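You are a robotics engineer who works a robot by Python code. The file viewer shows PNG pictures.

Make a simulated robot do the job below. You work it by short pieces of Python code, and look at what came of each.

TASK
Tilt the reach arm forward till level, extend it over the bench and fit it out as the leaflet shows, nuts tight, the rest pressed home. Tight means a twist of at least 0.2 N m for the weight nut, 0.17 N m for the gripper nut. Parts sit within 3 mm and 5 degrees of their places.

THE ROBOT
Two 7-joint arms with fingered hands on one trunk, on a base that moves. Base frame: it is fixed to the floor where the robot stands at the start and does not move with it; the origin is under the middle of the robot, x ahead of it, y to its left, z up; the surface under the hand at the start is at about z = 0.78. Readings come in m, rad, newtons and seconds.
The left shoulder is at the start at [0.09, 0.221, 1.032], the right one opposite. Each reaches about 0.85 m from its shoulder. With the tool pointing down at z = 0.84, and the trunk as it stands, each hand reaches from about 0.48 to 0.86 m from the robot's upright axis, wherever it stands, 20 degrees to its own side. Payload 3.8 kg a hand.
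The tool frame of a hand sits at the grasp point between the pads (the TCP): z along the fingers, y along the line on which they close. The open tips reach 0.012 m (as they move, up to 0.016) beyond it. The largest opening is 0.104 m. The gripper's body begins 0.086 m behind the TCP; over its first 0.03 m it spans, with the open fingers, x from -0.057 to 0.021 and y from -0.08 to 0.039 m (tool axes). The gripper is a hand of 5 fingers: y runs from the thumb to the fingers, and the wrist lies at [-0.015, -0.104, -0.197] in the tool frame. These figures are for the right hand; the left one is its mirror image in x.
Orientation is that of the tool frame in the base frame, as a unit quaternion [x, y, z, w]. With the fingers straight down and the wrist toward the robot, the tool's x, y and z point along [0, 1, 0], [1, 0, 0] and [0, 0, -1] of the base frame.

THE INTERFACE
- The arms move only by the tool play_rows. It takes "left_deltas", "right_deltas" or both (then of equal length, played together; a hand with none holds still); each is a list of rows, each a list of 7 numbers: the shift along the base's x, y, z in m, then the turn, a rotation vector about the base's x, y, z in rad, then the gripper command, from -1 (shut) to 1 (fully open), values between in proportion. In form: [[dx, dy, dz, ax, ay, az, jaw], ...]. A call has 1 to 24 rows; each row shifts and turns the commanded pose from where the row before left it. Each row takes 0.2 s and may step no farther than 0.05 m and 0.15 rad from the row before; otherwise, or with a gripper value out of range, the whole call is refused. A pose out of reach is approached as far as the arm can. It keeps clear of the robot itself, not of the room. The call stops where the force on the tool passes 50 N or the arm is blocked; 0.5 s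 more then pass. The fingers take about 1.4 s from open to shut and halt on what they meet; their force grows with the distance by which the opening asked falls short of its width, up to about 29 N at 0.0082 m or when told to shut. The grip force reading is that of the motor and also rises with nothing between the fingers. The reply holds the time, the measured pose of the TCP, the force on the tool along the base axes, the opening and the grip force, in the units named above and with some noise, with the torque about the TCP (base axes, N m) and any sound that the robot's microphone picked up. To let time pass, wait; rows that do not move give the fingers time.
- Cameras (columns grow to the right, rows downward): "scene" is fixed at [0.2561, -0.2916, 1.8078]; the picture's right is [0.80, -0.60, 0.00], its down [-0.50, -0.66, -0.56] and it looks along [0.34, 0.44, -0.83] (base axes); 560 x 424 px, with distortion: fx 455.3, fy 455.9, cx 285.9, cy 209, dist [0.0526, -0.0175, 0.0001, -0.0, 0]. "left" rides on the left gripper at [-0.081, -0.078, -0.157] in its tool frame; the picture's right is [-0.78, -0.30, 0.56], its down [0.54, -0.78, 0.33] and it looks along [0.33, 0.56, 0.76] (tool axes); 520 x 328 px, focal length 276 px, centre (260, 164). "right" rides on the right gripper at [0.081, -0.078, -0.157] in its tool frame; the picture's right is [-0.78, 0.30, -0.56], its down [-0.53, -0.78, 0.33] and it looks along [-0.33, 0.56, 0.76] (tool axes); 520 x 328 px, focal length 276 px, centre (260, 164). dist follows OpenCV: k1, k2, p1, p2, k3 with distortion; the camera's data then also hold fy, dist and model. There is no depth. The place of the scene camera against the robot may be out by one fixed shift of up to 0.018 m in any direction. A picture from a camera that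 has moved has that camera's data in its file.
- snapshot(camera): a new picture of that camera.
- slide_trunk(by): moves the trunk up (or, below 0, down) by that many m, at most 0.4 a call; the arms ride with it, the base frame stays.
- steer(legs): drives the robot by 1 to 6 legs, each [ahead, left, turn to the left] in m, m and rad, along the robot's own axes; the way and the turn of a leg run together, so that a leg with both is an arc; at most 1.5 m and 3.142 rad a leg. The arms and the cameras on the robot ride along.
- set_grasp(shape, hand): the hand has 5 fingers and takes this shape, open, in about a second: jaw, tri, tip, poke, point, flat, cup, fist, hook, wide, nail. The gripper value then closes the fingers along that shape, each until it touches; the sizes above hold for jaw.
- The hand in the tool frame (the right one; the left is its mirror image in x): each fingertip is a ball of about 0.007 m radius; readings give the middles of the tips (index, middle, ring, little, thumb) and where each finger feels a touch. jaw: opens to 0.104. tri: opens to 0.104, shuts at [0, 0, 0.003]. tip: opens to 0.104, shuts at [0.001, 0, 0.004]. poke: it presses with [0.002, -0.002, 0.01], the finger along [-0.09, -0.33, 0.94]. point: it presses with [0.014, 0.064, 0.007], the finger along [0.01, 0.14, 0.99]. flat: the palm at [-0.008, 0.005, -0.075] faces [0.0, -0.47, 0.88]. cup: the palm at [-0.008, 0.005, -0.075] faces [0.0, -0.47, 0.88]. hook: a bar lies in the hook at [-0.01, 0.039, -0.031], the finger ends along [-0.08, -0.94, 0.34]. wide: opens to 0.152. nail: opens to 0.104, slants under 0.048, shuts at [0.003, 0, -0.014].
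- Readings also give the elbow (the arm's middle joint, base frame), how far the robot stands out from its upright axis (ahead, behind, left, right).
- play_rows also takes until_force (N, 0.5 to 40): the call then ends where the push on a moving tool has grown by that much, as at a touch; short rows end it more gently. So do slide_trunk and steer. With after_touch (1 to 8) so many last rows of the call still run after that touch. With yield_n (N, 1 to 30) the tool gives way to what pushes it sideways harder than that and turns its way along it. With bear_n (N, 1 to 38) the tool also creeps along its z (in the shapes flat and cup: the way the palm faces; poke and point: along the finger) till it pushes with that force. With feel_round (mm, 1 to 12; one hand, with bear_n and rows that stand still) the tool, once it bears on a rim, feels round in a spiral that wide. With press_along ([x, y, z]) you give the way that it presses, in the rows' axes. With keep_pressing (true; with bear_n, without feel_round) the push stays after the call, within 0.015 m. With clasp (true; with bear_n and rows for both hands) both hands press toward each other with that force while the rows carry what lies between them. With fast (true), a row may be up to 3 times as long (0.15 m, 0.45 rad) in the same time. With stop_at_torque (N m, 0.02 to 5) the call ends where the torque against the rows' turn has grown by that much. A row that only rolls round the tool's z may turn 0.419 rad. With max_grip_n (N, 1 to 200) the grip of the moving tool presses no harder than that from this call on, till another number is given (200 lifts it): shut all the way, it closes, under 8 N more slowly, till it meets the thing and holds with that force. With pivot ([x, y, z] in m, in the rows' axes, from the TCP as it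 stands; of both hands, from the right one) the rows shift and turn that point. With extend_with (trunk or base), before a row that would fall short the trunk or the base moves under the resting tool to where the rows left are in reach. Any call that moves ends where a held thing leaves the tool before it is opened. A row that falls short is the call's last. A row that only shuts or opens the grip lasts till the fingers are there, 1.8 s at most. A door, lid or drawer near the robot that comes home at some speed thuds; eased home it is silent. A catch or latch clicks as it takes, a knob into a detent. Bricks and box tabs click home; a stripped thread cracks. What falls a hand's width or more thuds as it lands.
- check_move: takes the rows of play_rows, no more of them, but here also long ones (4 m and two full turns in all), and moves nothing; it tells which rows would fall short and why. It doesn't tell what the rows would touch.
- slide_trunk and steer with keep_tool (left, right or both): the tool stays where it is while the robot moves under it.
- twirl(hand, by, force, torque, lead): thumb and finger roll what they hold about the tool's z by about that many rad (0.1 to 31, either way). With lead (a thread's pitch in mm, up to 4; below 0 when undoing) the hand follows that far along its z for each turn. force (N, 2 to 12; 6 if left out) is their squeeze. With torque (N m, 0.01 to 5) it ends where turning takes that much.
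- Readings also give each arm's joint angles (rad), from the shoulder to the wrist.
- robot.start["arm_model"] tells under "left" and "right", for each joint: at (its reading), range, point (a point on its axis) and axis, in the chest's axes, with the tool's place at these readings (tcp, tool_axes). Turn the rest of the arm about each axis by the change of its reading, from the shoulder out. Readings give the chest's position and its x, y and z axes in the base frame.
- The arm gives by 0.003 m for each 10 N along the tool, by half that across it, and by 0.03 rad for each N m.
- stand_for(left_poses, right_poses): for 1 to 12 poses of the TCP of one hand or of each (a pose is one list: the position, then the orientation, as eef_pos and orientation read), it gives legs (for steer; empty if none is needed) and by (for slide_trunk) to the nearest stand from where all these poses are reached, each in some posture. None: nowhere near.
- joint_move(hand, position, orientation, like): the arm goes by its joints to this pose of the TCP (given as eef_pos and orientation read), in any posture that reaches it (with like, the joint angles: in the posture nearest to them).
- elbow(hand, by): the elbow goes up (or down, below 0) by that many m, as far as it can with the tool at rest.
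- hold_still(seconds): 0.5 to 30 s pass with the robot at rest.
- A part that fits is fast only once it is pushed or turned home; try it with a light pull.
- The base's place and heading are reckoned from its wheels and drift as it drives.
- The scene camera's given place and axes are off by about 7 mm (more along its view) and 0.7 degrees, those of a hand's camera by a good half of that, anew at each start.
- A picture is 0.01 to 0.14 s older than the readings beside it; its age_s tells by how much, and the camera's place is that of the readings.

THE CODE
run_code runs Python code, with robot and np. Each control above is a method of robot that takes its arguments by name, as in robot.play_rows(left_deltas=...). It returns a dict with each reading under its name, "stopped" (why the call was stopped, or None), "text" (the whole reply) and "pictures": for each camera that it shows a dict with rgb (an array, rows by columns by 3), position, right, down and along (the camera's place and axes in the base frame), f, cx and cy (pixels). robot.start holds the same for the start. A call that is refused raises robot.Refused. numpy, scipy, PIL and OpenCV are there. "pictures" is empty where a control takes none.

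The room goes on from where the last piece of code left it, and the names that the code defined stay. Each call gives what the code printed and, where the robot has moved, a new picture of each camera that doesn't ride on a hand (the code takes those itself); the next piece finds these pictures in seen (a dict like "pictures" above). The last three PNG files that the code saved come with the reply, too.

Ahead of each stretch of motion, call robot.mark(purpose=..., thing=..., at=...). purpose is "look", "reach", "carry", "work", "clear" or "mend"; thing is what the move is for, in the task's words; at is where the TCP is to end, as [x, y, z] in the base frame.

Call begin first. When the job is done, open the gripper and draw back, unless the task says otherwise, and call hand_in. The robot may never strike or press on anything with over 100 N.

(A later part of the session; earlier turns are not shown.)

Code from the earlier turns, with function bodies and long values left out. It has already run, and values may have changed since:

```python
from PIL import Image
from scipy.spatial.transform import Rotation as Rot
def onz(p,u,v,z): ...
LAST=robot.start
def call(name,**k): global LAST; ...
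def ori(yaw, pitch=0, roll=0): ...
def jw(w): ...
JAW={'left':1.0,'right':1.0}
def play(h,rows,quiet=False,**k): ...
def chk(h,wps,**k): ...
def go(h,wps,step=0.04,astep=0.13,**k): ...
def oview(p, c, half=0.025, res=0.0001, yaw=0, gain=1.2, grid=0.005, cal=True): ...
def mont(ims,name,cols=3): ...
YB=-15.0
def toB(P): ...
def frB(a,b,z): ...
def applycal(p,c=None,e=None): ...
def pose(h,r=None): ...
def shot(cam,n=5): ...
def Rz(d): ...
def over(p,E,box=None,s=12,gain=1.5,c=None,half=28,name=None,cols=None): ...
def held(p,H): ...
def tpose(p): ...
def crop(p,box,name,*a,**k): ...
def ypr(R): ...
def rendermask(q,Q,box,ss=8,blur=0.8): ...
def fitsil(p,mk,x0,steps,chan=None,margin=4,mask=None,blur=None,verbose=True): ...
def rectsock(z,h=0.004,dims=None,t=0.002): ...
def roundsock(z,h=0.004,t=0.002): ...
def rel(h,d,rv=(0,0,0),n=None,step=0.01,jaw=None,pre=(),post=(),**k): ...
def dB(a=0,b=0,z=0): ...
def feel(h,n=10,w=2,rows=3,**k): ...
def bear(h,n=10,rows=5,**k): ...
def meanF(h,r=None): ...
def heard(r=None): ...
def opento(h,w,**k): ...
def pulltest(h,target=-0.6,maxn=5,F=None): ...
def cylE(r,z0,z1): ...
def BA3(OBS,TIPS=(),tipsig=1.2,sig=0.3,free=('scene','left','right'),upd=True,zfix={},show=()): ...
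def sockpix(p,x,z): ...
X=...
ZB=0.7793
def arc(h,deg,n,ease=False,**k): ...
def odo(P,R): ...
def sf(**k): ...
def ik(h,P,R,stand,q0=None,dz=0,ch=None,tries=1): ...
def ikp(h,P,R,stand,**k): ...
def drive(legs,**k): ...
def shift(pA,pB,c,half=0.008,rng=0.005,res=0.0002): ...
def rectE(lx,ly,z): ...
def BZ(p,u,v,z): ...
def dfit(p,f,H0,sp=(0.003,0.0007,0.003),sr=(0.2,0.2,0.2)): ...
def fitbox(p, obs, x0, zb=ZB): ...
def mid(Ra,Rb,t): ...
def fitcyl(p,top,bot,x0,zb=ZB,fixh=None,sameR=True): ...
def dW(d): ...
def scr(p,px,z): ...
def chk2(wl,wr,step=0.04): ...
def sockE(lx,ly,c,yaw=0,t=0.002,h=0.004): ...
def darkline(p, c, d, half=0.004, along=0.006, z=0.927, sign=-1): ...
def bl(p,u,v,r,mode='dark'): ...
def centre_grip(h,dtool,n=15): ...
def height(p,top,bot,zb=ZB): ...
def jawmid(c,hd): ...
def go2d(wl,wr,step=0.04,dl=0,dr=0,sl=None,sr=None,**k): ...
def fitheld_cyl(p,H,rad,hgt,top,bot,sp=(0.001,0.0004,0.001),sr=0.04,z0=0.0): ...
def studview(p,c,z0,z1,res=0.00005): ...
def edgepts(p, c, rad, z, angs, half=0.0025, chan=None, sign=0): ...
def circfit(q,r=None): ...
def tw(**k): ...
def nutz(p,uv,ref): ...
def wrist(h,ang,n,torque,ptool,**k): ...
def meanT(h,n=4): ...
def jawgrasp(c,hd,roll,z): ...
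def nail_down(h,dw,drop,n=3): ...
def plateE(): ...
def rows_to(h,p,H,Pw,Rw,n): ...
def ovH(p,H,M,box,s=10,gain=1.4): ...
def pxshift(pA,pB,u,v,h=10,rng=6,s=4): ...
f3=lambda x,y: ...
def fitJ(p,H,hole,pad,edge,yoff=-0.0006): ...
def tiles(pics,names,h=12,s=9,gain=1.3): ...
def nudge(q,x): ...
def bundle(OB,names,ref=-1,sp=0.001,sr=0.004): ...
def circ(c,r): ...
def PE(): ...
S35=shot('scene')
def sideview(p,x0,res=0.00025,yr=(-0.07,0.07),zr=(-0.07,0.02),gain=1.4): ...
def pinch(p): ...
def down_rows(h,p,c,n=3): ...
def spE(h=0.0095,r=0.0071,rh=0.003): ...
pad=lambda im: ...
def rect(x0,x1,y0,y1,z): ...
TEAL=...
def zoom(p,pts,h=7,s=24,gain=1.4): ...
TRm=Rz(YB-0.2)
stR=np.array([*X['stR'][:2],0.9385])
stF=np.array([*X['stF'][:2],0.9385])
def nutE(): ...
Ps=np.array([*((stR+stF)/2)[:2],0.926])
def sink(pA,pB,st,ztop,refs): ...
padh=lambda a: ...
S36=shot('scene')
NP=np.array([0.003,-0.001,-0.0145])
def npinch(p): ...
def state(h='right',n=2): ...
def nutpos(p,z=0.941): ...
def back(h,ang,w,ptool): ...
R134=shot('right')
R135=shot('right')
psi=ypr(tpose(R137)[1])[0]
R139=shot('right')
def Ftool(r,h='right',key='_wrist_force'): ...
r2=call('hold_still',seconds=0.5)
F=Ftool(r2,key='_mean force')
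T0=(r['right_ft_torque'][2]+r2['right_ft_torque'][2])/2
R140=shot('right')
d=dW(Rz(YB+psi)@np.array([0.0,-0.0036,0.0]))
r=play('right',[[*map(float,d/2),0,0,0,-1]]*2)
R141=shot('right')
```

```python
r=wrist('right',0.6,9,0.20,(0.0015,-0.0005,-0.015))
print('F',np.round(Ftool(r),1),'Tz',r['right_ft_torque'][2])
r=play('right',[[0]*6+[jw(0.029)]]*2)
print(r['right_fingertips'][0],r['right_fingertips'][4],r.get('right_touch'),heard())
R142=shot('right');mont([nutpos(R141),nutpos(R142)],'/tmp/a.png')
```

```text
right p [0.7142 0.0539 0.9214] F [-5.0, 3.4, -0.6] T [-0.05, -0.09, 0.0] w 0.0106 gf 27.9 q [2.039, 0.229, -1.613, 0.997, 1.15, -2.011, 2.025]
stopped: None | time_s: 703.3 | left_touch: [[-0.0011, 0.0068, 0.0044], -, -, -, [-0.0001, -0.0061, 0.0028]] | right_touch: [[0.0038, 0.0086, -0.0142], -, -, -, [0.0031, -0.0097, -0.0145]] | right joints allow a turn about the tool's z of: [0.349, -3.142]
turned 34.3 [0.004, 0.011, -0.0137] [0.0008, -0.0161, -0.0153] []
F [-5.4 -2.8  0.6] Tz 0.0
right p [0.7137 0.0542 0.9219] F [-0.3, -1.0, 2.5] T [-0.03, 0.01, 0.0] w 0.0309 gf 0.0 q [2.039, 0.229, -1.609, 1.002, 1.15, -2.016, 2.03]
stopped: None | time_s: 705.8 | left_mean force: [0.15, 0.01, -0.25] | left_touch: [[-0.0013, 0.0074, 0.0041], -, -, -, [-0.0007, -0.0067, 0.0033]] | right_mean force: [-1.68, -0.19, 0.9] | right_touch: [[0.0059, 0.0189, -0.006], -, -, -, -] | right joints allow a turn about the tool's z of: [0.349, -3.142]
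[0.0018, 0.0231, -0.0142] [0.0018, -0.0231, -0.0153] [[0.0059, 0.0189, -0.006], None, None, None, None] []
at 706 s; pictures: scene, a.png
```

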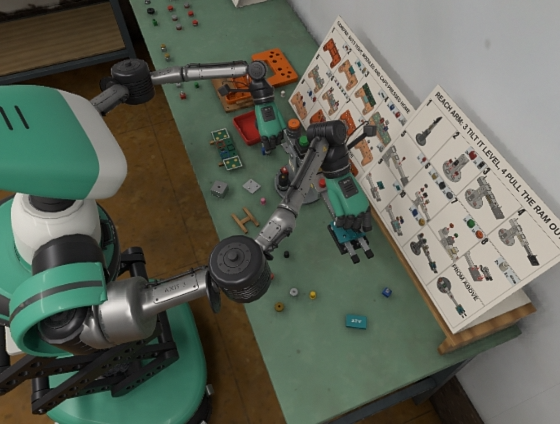

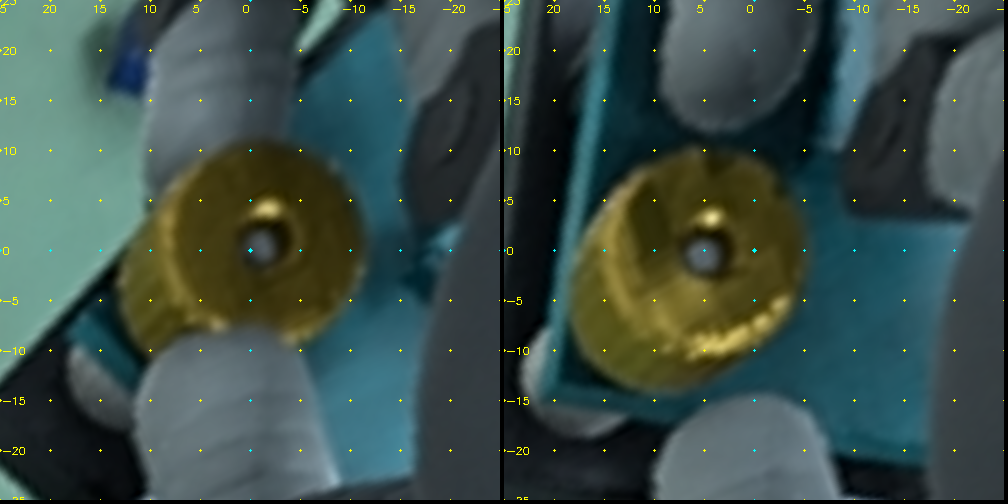

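```python
psi=ypr(tpose(R142)[1])[0];print(psi)
d=dW(Rz(YB+psi)@np.array([0.0,0.0044,0.0008]));j=jw(0.029)
play('right',[[*map(float,d/2),0,0,0,j]]*2)
Rraw=Rot.from_quat(LAST['right_orientation']).as_matrix();pv=Rraw@np.array([0.0027,-0.001,-0.015]);ang=np.radians(-30-psi)
r=play('right',[[0,0,0,0,0,float(ang/7),j]]*7,pivot=[float(x) for x in pv])
R143=shot('right');print(toB(npinch(R143)),R143['tips'][[0,4]]);mont([nutpos(R134),nutpos(R143)],'/tmp/a.png')
im=crop(R143,(170,130,330,290),'/tmp/t.png',6,gain=1.6);im0=crop(R134,(170,130,330,290),'/tmp/t.png',6,gain=1.6)
Image.fromarray(np.concatenate([im0,im],1)).save('/tmp/b2.png')
```

```text
-81.5
right p [0.7201 0.0534 0.9214] F [-0.8, -0.6, 0.1] T [0.03, 0.02, 0.01] w 0.0288 gf 0.0 q [2.072, 0.202, -1.674, 0.948, 1.203, -1.976, 2.014]
stopped: None | time_s: 707.2 | left_touch: [[-0.0006, 0.0075, 0.0039], -, -, -, [-0.0015, -0.0062, 0.0029]] | right joints allow a turn about the tool's z of: [0.349, -3.142]
right p [0.7219 0.0495 0.9229] F [-0.8, 0.5, 0.4] T [-0.02, -0.01, 0.01] w 0.0289 gf 0.1 q [2.136, 0.569, -1.698, 1.475, 1.161, -1.518, 1.415]
stopped: None | time_s: 709.1 | left_touch: [[-0.0017, 0.0079, 0.0043], -, -, -, [-0.0011, -0.0057, 0.0027]] | right joints allow a turn about the tool's z of: [1.222, -2.269]
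[ 0.02775974 -0.24044409  0.93828731] [[ 0.0019  0.0212 -0.0138]
 [ 0.0018 -0.0231 -0.0153]]
at 709 s; pictures: scene, a.png, b2.png
```

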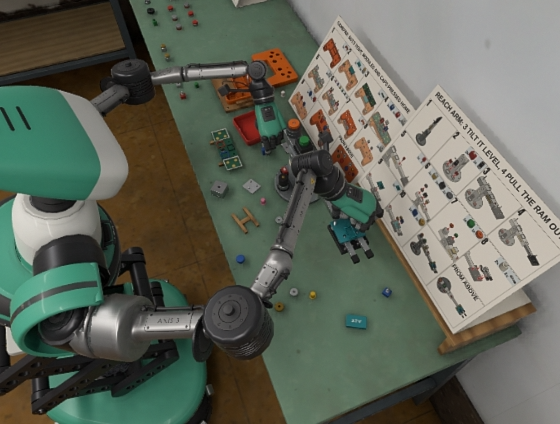

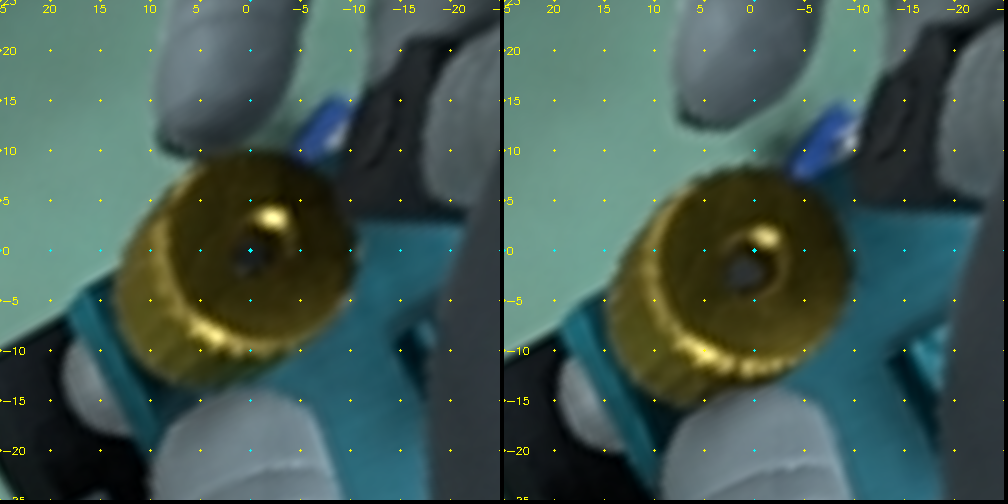

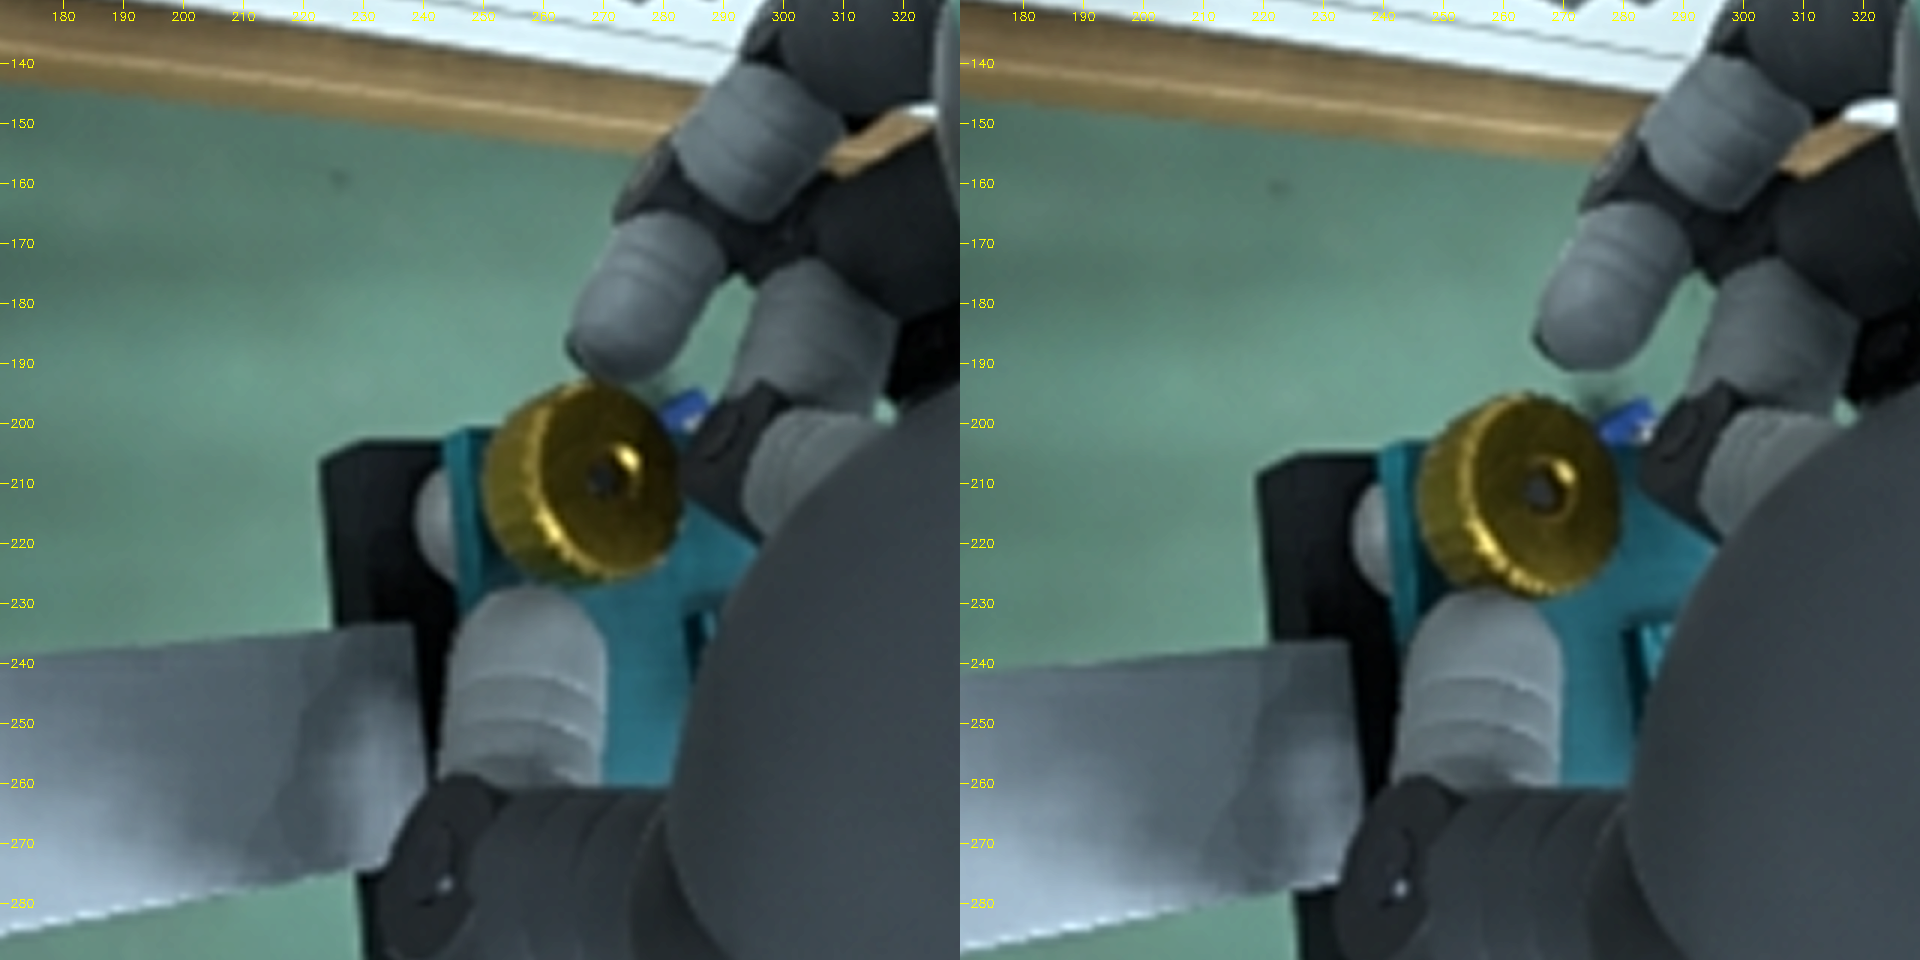

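```python
psi=-30
d=dW(Rz(YB+psi)@np.array([-0.0015,0.0002,-0.0008]))
r=play('right',[[*map(float,d),0,0,0,JAW['right']]]+[[0]*6+[-1]]*4,max_grip_n=9)
state(n=1)
R144=shot('right');mont([nutpos(R135),nutpos(R144)],'/tmp/a.png')
```

```text
right p [0.7201 0.0513 0.9223] F [-1.2, 0.9, 1.1] T [-0.04, -0.06, 0.04] w 0.0124 gf 8.8 q [2.136, 0.571, -1.698, 1.484, 1.161, -1.52, 1.424]
stopped: None | time_s: 711.1 | left_mean force: [-0.01, -0.09, 0.15] | left_touch: [[-0.0008, 0.0077, 0.0042], -, -, -, [-0.0006, -0.0057, 0.0034]] | right_mean force: [-1.39, 0.33, 0.23] | right_touch: [[0.0032, 0.0085, -0.0129], -, -, -, [0.0023, -0.0107, -0.0152]] | right joints allow a turn about the tool's z of: [1.222, -2.269]
F tool [-0.7 -2.2 -1.1] Tz [0.01] touch [[2.8, 7.8, -12.7], [2.7, -10.3, -14.0]] tips [[2.8, 12.9, -12.8], [1.8, -15.6, -13.5]] gf 9.3 yaw -30.0
at 712 s; pictures: scene, a.png
```

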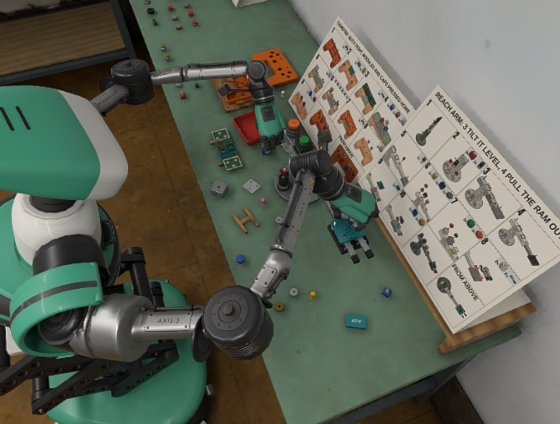

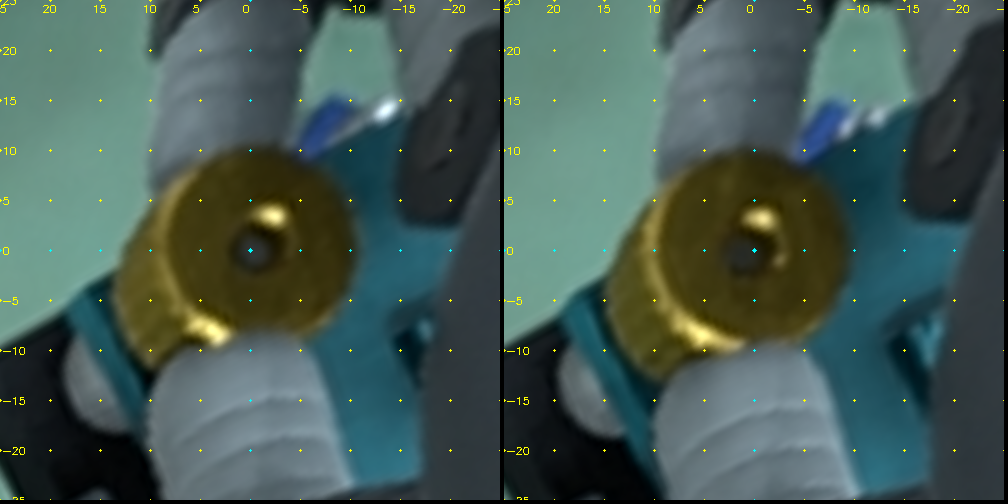

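```python
r=play('right',[[0]*6+[-1]]*2,max_grip_n=28)
print('F',np.round(Ftool(r),1),'Tz',r['right_ft_torque'][2],r['right_finger_force'],r['right_fingertips'][0],r['right_fingertips'][4])
R145=shot('right')
if abs(Ftool(r)[0])<3.5:
    r=wrist('right',0.12,3,0.22,(0.0032,-0.001,-0.015))
    print('F',np.round(Ftool(r),1),'Tz',r['right_ft_torque'][2],r['right_finger_force'])
R146=shot('right');mont([nutpos(R144),nutpos(R145),nutpos(R146)],'/tmp/a.png')
```

```text
right p [0.7198 0.0509 0.9212] F [-2.2, 1.4, 0.9] T [-0.04, -0.08, 0.04] w 0.012 gf 27.9 q [2.135, 0.571, -1.698, 1.484, 1.159, -1.52, 1.424]
stopped: None | time_s: 712.3 | left_mean force: [-0.04, 0.0, -0.13] | left_touch: [[-0.0011, 0.0063, 0.0041], -, -, -, [-0.0017, -0.0064, 0.003]] | right_mean force: [-2.16, 1.28, 0.45] | right_touch: [[0.0028, 0.0097, -0.014], -, -, -, [0.0032, -0.011, -0.0155]] | right joints allow a turn about the tool's z of: [1.222, -2.269]
F [-0.6 -2.5 -0.9] Tz 0.04 27.9 [0.003, 0.0122, -0.0141] [0.0024, -0.0147, -0.0149]
right p [0.7205 0.0524 0.9215] F [-0.9, 1.4, 0.4] T [0.0, -0.04, 0.08] w 0.0114 gf 27.8 q [2.131, 0.529, -1.698, 1.442, 1.161, -1.587, 1.517]
stopped: None | time_s: 713.2 | left_touch: [[-0.0013, 0.007, 0.0037], -, -, -, [-0.0007, -0.0057, 0.0034]] | right_touch: [[0.0026, 0.009, -0.0136], -, -, -, [0.0009, -0.0105, -0.015]] | right joints allow a turn about the tool's z of: [1.047, -2.269]
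turned 6.600000000000001 [0.003, 0.0122, -0.0141] [0.0014, -0.0144, -0.0149] []
F [ 0.2 -1.7 -0.4] Tz 0.08 27.8
at 713 s; pictures: scene, a.png
```

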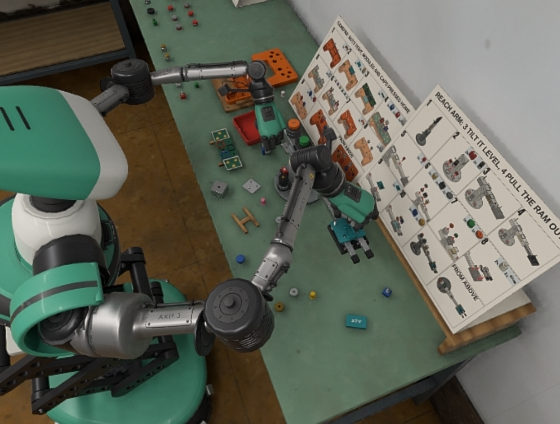

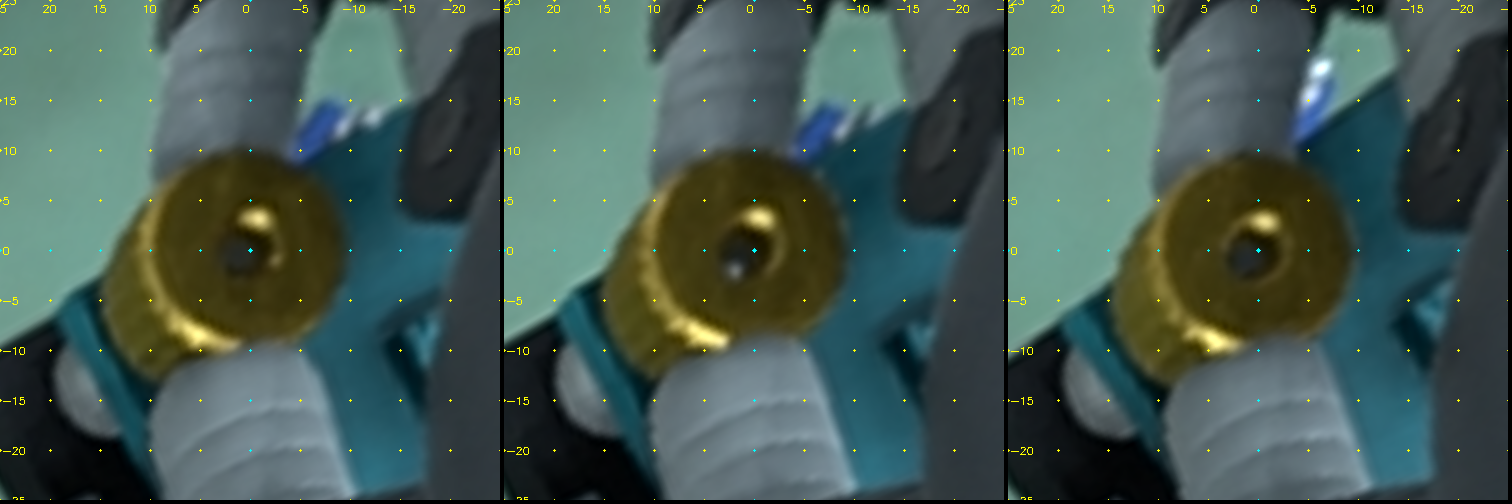

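```python
def tighten(h,pt,goal=0.22,steps=6,da=0.1):
    log=[];best=0
    for i in range(steps):
        Rraw=Rot.from_quat(LAST[h+'_orientation']).as_matrix();pv=Rraw@np.array(pt)
        r=call('play_rows',**{h+'_deltas':[[0,0,0,0,0,-da/2,-1.0]]*2},pivot=[float(x) for x in pv])
        F=Ftool(r,h);Tz=r[h+'_ft_torque'][2];best=max(best,Tz)
        print(i,'t',r['time_s'],'Tz',Tz,'F',np.round(F,1),'tips',[np.round(np.array(r[h+'_fingertips'][k])*1000,1).tolist() for k in(0,4)],'touch',[None if r[h+'_touch'][k] is None else np.round(np.array(r[h+'_touch'][k])*1000,1).tolist() for k in(0,4)] if h+'_touch' in r else None,r['stopped'],heard())
        if Tz>=goal or Tz<best-0.07 or abs(F[0])>6 or r['stopped']: break
    return r
r=tighten('right',(0.0030,-0.001,-0.015))
r=play('right',[[0]*6+[jw(0.029)]]*2)
print(r['right_fingertips'][0],r['right_fingertips'][4],r.get('right_touch'),heard())
R147=shot('right');mont([nutpos(R146),nutpos(R147)],'/tmp/a.png')
```

```text
0 t 713.9 Tz 0.14 F [ 0.7 -2.4 -1.2] tips [[3.0, 12.2, -14.1], [0.4, -14.8, -14.5]] touch [[2.7, 9.5, -13.2], [1.0, -10.9, -14.5]] None []
1 t 714.7 Tz 0.02 F [-7.4 -4.1 -2. ] tips [[3.8, 10.8, -13.3], [1.1, -14.8, -15.1]] touch [[4.4, 8.1, -13.3], [1.1, -10.9, -15.0]] None []
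right p [0.7184 0.0516 0.9207] F [0.1, 2.1, 0.0] T [-0.01, -0.01, -0.03] w 0.0312 gf 0.0 q [2.122, 0.457, -1.695, 1.36, 1.164, -1.705, 1.669]
stopped: None | time_s: 716.9 | left_mean force: [0.07, 0.31, -0.08] | left_touch: [[-0.0014, 0.0066, 0.0044], -, -, -, [-0.0013, -0.0057, 0.0034]] | right_mean force: [-1.55, 0.77, 1.12] | right_touch: [-, -, -, -, [-0.0011, -0.018, -0.0071]] | right joints allow a turn about the tool's z of: [0.873, -2.618]
[0.0017, 0.022, -0.0134] [0.0032, -0.0239, -0.0149] [None, None, None, None, [-0.0011, -0.018, -0.0071]] []
at 717 s; pictures: scene, a.png
```

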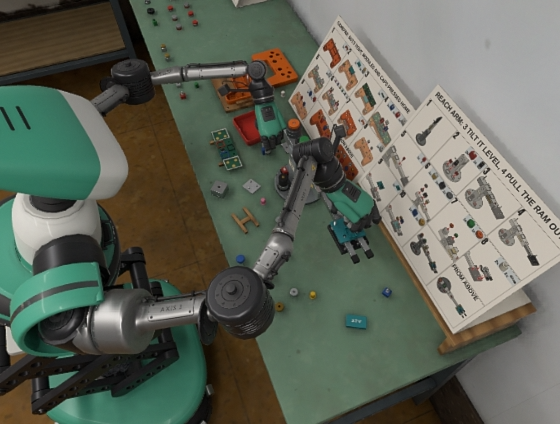

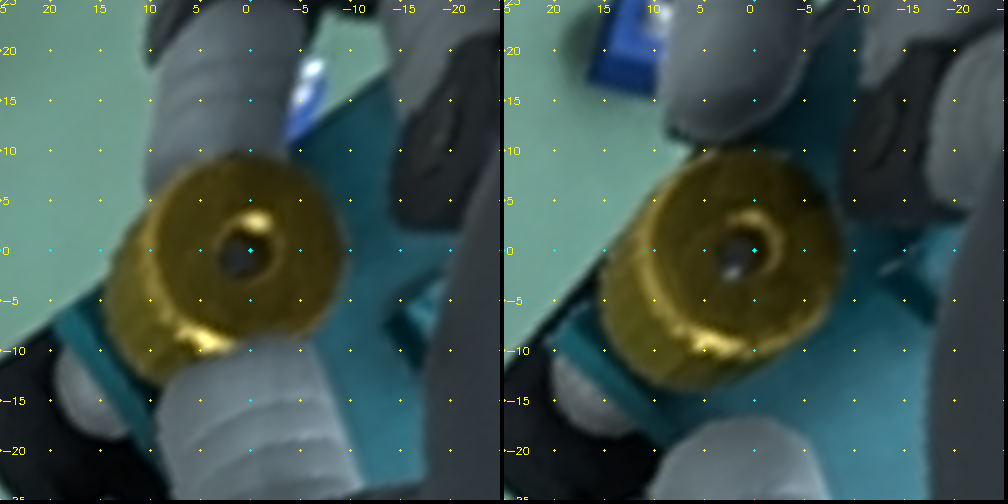

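```python
S38=shot('scene')
a=oview(S35,np.array([*X['brass1'][:2],ZB+0.012]),half=0.1,res=0.00025,yaw=YB,gain=1.4,grid=0.02)
b=oview(S36,np.array([*X['brass1'][:2],ZB+0.012]),half=0.1,res=0.00025,yaw=YB,gain=1.4,grid=0.02)
mont([a,b],'/tmp/a.png')
RN2=ori(YB+65,0,0);g2=np.array([*X['brass1'][:2],ZB+0.0085])-RN2@NP
PR,RR0=pose('right');j=jw(0.032)
wr=[(PR+[0,0,0.03],RR0,j),(frB(-0.07,-0.29,0.965),mid(RR0,RN2,0.45),j),(g2+dB(0.015,0,0.10),mid(RR0,RN2,0.9),j),(g2+[0,0,0.028],RN2,j)]
chk('right',wr+[(g2,RN2,j)]);print(toB(g2))
```

```text
right 18 rows: every row is in reach
right fingertips at the last pose, as now bent (base frame): [[0.513, 0.055, 0.788], [0.504, 0.028, 0.821], [0.515, 0.015, 0.83], [0.522, 0.006, 0.836], [0.482, 0.02, 0.789]]
[-0.18678914 -0.31887535  0.7733    ]
at 717 s; pictures: scene, a.png
```

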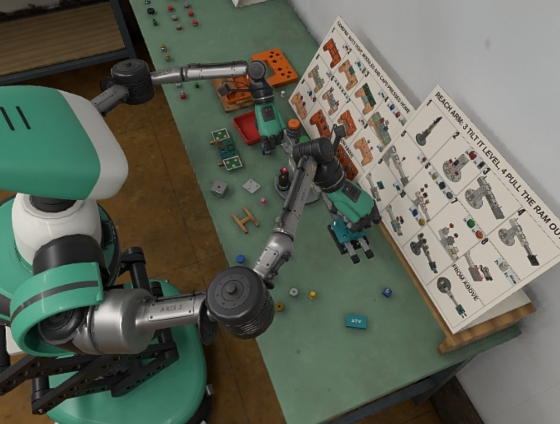

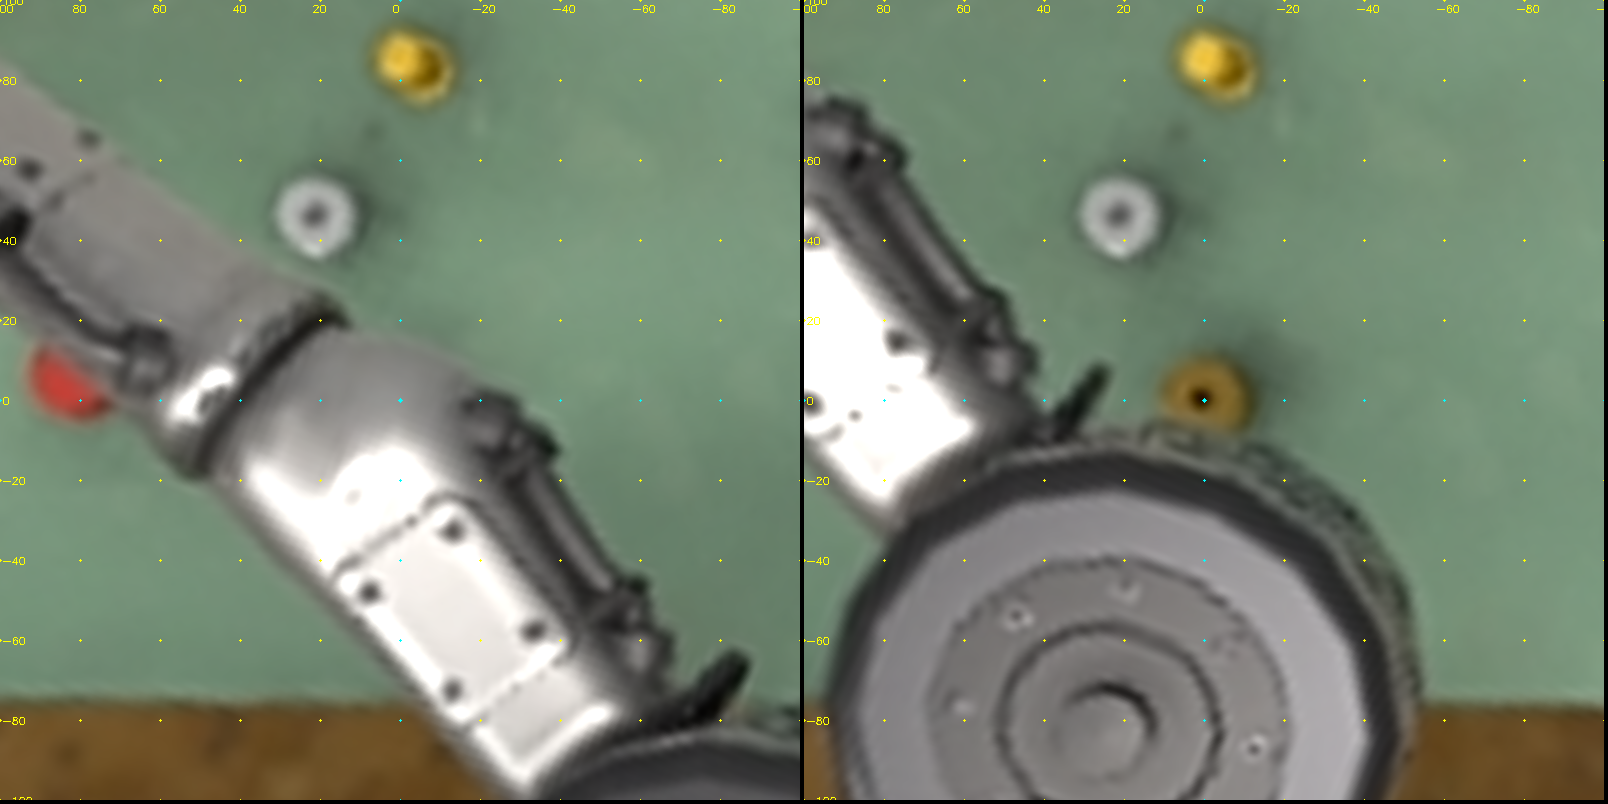

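```python
RN2=ori(YB+70,0,0);g2=np.array([*X['brass1'][:2],ZB+0.0085])-RN2@NP
robot.mark(purpose='reach',thing='second brass gripper nut',at=[float(v) for v in g2])
j=jw(0.031)
r=play('right',[[0,0,0.008,0,0,0,j],[0,0,0.012,0,0,0,j],[0,0,0.012,0,0,0,j]],until_force=4)
if not r['stopped']:
    wr=[(frB(-0.07,-0.29,0.965),mid(RR0,RN2,0.45),j),(g2+dB(0.015,0,0.10),mid(RR0,RN2,0.9),j),(g2+[0,0,0.028],RN2,j)]
    r=go('right',wr,step=0.035)
R148=shot('right')
pc_=npinch(R148);print(toB(pc_),R148['tips'][[0,4]])
a=oview(R148,np.array([*pc_[:2],ZB+0.0134]),half=0.04,res=0.0001,yaw=YB+70,gain=1.4);Image.fromarray(a).save('/tmp/a.png')
```

```text
right p [0.7198 0.0518 0.9531] F [0.2, 0.1, -0.8] T [-0.01, 0.01, -0.03] w 0.0314 gf 0.0 q [2.159, 0.435, -1.662, 1.309, 1.18, -1.747, 1.618]
stopped: None | time_s: 718.6 | left_touch: [[-0.0011, 0.0069, 0.005], -, -, -, [-0.0006, -0.0055, 0.0031]] | right joints allow a turn about the tool's z of: [0.873, -2.443]
right p [0.4972 0.033  0.8019] F [-0.3, 0.6, 0.2] T [0.0, 0.01, 0.01] w 0.0314 gf 0.1 q [1.759, 1.445, -1.576, 2.084, 1.929, -0.967, -0.73]
stopped: None | time_s: 722.6 | left_touch: [[-0.0012, 0.0067, 0.0044], -, -, -, [-0.001, -0.0061, 0.003]] | right joints allow a turn about the tool's z of: [2.967, -2.793]
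[-0.18936738 -0.32008985  0.81612628] [[ 0.0026  0.0237 -0.0141]
 [ 0.0017 -0.0235 -0.0153]]
at 723 s; pictures: scene, a.png
```

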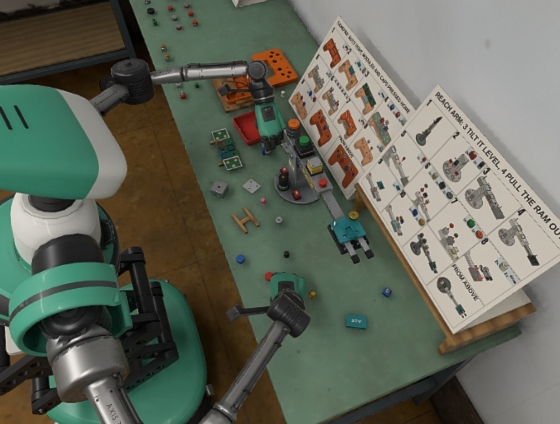

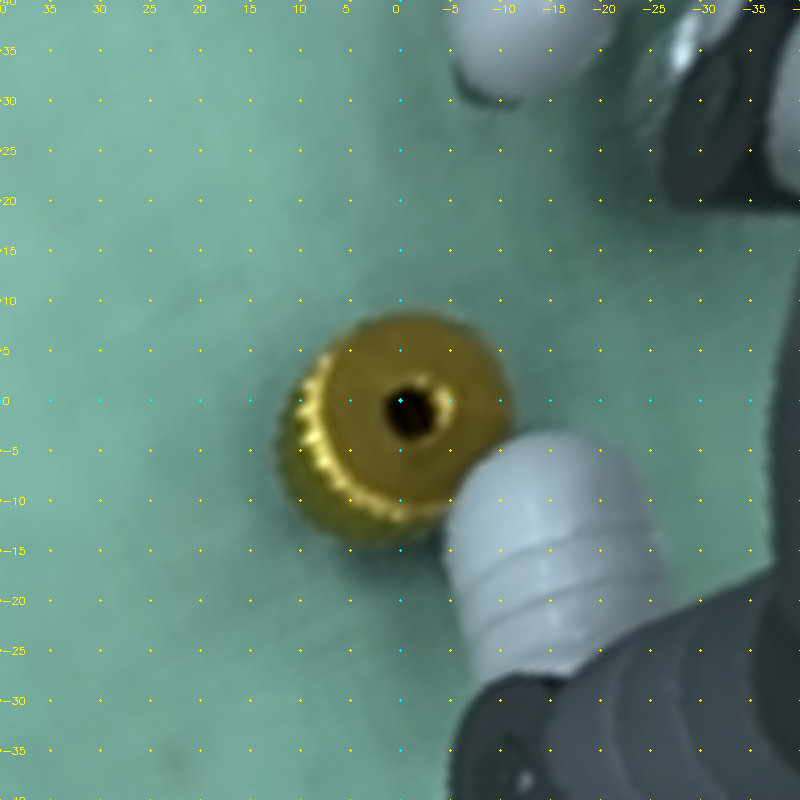

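```python
d=dW(Rz(YB+70)@np.array([-0.0012,-0.0008,0]));j=JAW['right']
r=play('right',[[float(d[0]),float(d[1]),-0.011,0,0,0,j],[0,0,-0.010,0,0,0,j],[0,0,-0.0058,0,0,0,j]])
R149=shot('right');print(toB(npinch(R149)))
r=play('right',[[0]*6+[-1]]*3,max_grip_n=10)
R150=shot('right')
mont([nutpos(R149,ZB+0.0134),nutpos(R150,ZB+0.0134)],'/tmp/a.png');print(r['right_fingertips'][0],r['right_fingertips'][4])
```

```text
right p [0.4971 0.032  0.7733] F [-0.6, -0.5, 0.3] T [-0.03, 0.01, 0.02] w 0.0314 gf 0.1 q [1.707, 1.436, -1.6, 2.07, 1.904, -0.908, -0.761]
stopped: None | time_s: 723.6 | left_touch: [[-0.0013, 0.0065, 0.0033], -, -, -, [-0.001, -0.0056, 0.0032]] | right joints allow a turn about the tool's z of: [2.967, -2.793]
[-0.1887619  -0.31962035  0.79027952]
right p [0.497  0.0319 0.7737] F [0.2, 0.2, 0.7] T [0.03, -0.04, 0.0] w 0.0142 gf 4.6 q [1.707, 1.436, -1.599, 2.07, 1.904, -0.909, -0.759]
stopped: None | time_s: 725.5 | left_mean force: [0.24, -0.13, -0.13] | left_touch: [[-0.0008, 0.0073, 0.0034], -, -, -, [-0.0013, -0.0056, 0.0031]] | right_mean force: [0.03, 0.13, 0.27] | right_touch: [[0.0033, 0.0091, -0.0134], -, -, -, [0.0045, -0.0097, -0.0151]] | right joints allow a turn about the tool's z of: [2.967, -2.793]
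[0.0034, 0.014, -0.0126] [0.0028, -0.016, -0.0152]
at 726 s; pictures: scene, a.png
```

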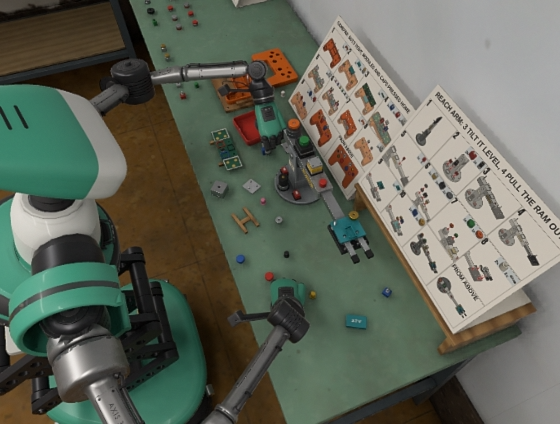

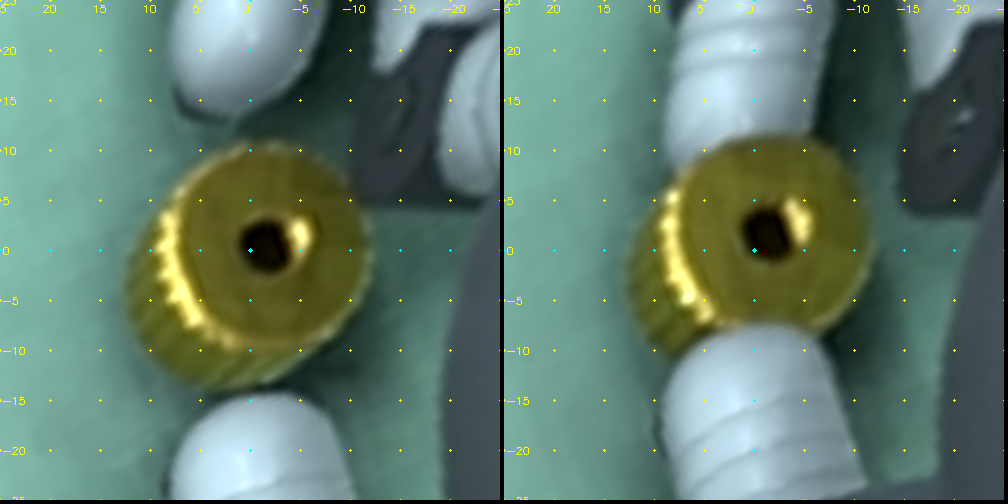

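```python
HB2=(np.array([0.0018,-0.0001,-0.0048]),np.diag([1,-1,-1.]))
Ptr=stF+[0,0,0.016]-RN2@HB2[0]
robot.mark(purpose='carry',thing='second brass gripper nut',at=[float(v) for v in Ptr-[0,0,0.024]])
PR,_=pose('right')
r=play('right',[[0]*6+[-1],[0,0,0.008,0,0,0,-1],[0,0,0.012,0,0,0,-1]])
print(r['right_finger_force'])
r=go('right',[(frB(-0.17,-0.31,0.88),RN2,-1),(frB(-0.08,-0.265,0.96),RN2,-1),(Ptr,RN2,-1)],step=0.035)
R151=shot('right');Pw=held(R151,HB2)[0];print(toB(Pw),pxshift(R150,R151,268,208,7))
a=over(R151,[circ(stR,0.0025),circ(stF,0.0025)]+[e+Pw for e in nutE()]+[e@TRm.T+Ps+[0,0,0.001] for e in TEAL],box=(200,160,310,270),s=8,gain=1.4)
b=crop(R151,(200,160,310,270),'/tmp/t.png',8,gain=1.4)
mont([a,b],'/tmp/a.png')
```

```text
right p [0.4965 0.0317 0.7947] F [-0.7, -0.5, 0.3] T [0.0, -0.05, -0.02] w 0.0146 gf 4.9 q [1.73, 1.447, -1.566, 2.082, 1.92, -0.953, -0.737]
stopped: None | time_s: 726.5 | left_touch: [[-0.0012, 0.0072, 0.0047], -, -, -, [-0.0005, -0.0066, 0.0028]] | right_touch: [[0.0029, 0.0091, -0.0144], -, -, -, [0.0041, -0.0098, -0.0153]] | right joints allow a turn about the tool's z of: [2.967, -2.793]
4.9
right p [0.6799 0.0673 0.9504] F [-0.3, -0.1, 0.5] T [-0.01, 0.01, 0.0] w 0.0131 gf 4.8 q [2.054, 0.759, -1.513, 1.316, 2.053, -1.279, -0.672]
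stopped: None | time_s: 729.0 | left_touch: [[-0.0004, 0.0069, 0.0035], -, -, -, [-0.0013, -0.0064, 0.003]] | right_touch: [[0.003, 0.0088, -0.0134], -, -, -, [0.0047, -0.0104, -0.0149]] | right joints allow a turn about the tool's z of: [3.316, -0.873]
[-0.01938845 -0.2378161   0.95557433] (np.float64(-0.25), np.float64(-0.5), 0.89)
at 729 s; pictures: scene, a.png
```

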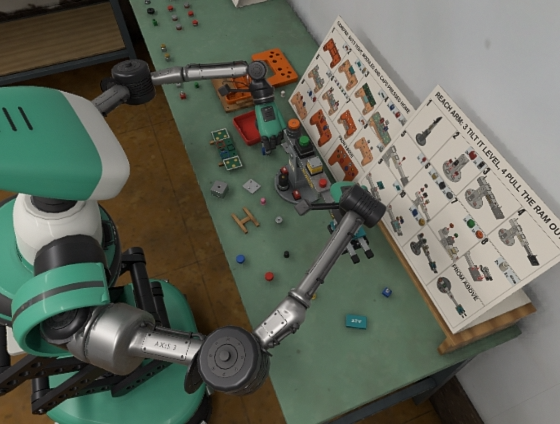

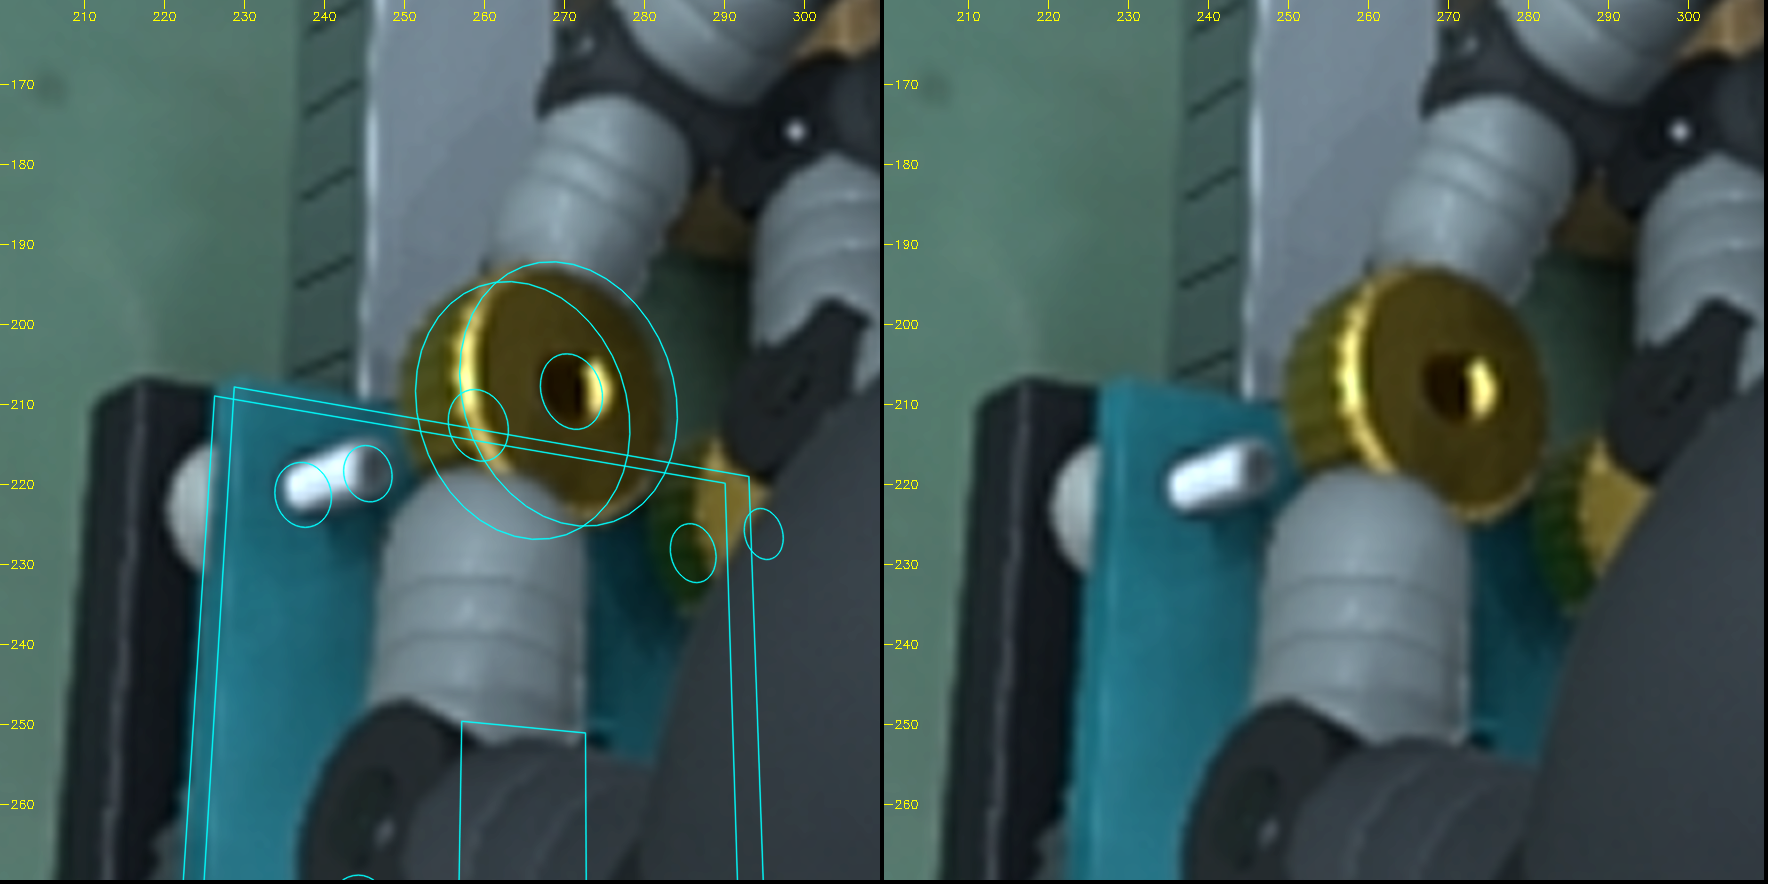

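```python
q=applycal(R151)
Ps2=onz(q,245.8,217.6,0.9385);Pb=onz(q,258.6,211.8,Pw[2]);d=Ps2-Pb;print(np.round(toB(Ps2),4),np.round(toB(Pb),4))
dB_=Pb-Pw
d=dW(d);r=play('right',[[float(d[0]*f),float(d[1]*f),g,0,0,0,-1.0] for f,g in((0.6,-0.006),(0.4,-0.004),(0,-0.002))])
R152=shot('right');Pw2=held(R152,HB2)[0]+dB_;print(toB(Pw2),pxshift(R151,R152,268,208,7))
s=shift(R151,R152,stF+dB(-0.008,0.001,-0.014),0.006);s2=shift(R151,R152,stF+dB(-0.010,0.009,-0.026),0.006)
print('stud - nut',np.round((toB(Ps2)+[*((s+s2)/2),0]-toB(Pw2))*1000,2))
a=over(R152,[circ(Ps2+dB(*((s+s2)/2),0),0.0025),circ(Ps2+dB(*((s+s2)/2),-0.0115),0.0025)]+[e+Pw2 for e in nutE()],box=(215,175,305,255),s=10,gain=1.4);Image.fromarray(a).save('/tmp/a.png')
```

```text
[-0.0197 -0.238   0.9385] [-0.02   -0.2373  0.9556]
right p [0.6801 0.0652 0.9383] F [-0.7, -0.2, -0.7] T [-0.01, -0.01, -0.04] w 0.0137 gf 4.9 q [2.032, 0.768, -1.513, 1.33, 2.042, -1.26, -0.679]
stopped: None | time_s: 729.8 | left_touch: [[-0.0012, 0.0075, 0.0039], -, -, -, [-0.0012, -0.0058, 0.0038]] | right_touch: [[0.003, 0.0084, -0.0134], -, -, -, [0.0042, -0.0101, -0.0146]] | right joints allow a turn about the tool's z of: [3.316, -1.047]
[-0.01937583 -0.23990067  0.94214083] (np.float64(-0.25), np.float64(0.0), 0.96)
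  shift [-0.96 -2.02] q 0.98
  shift [-0.79 -2.01] q 0.99
stud - nut [-1.24 -0.13 -3.64]
at 730 s; pictures: scene, a.png
```

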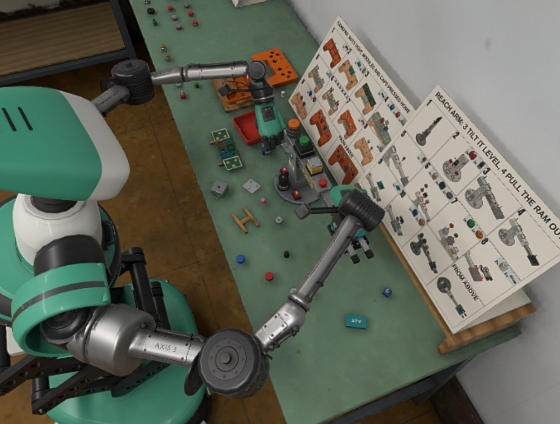

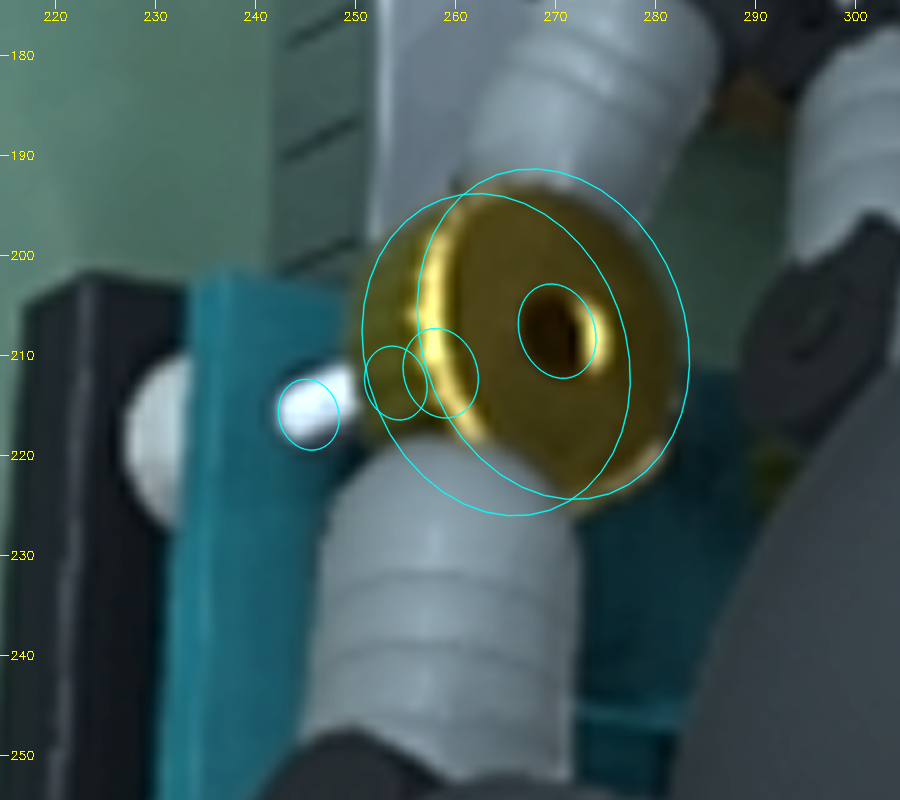

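```python
rows=[[*map(float,dW(dB(-0.0009,0.0,-0.001))),0,0,0,-1.0]]+[[0,0,-0.002,0,0,0,-1.0]]*8
r=play('right',rows,until_force=2.5)
R153=shot('right');Pw3=held(R153,HB2)[0]+dB_;print(toB(Pw3),pxshift(R152,R153,268,208,7))
s=shift(R151,R153,stF+dB(-0.010,0.009,-0.026),0.006)
a=over(R153,[circ(Ps2+dB(*s,0),0.0025),circ(Ps2+dB(*s,-0.0115),0.0025)]+[e+Pw3 for e in nutE()],box=(215,175,305,255),s=10,gain=1.4);Image.fromarray(a).save('/tmp/a.png')
```

```text
right p [0.6795 0.0665 0.9249] F [0.9, 2.3, 0.8] T [-0.06, 0.0, -0.03] w 0.0143 gf 6.5 q [2.007, 0.78, -1.511, 1.351, 2.03, -1.239, -0.679]
stopped: stopped in row 9 (right hand): the force on the tool changed by as much as was asked; the commanded pose now lies on the row's line, as far along as the tool got | time_s: 732.1 | left_touch: [[-0.0006, 0.0066, 0.0043], -, -, -, [-0.0014, -0.0054, 0.0031]] | right_touch: [[0.0031, 0.0092, -0.014], -, -, -, [0.0028, -0.0104, -0.0147]] | right joints allow a turn about the tool's z of: [3.316, -1.047] | stopped in row 9 (right hand): the force on the tool changed by as much as was asked; the commanded pose now lies on the row's line, as far along as the tool got
[-0.02039594 -0.23883758  0.93028782] (np.float64(0.25), np.float64(0.5), 0.97)
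  shift [-0.78 -1.39] q 0.98
at 732 s; pictures: scene, a.png
```

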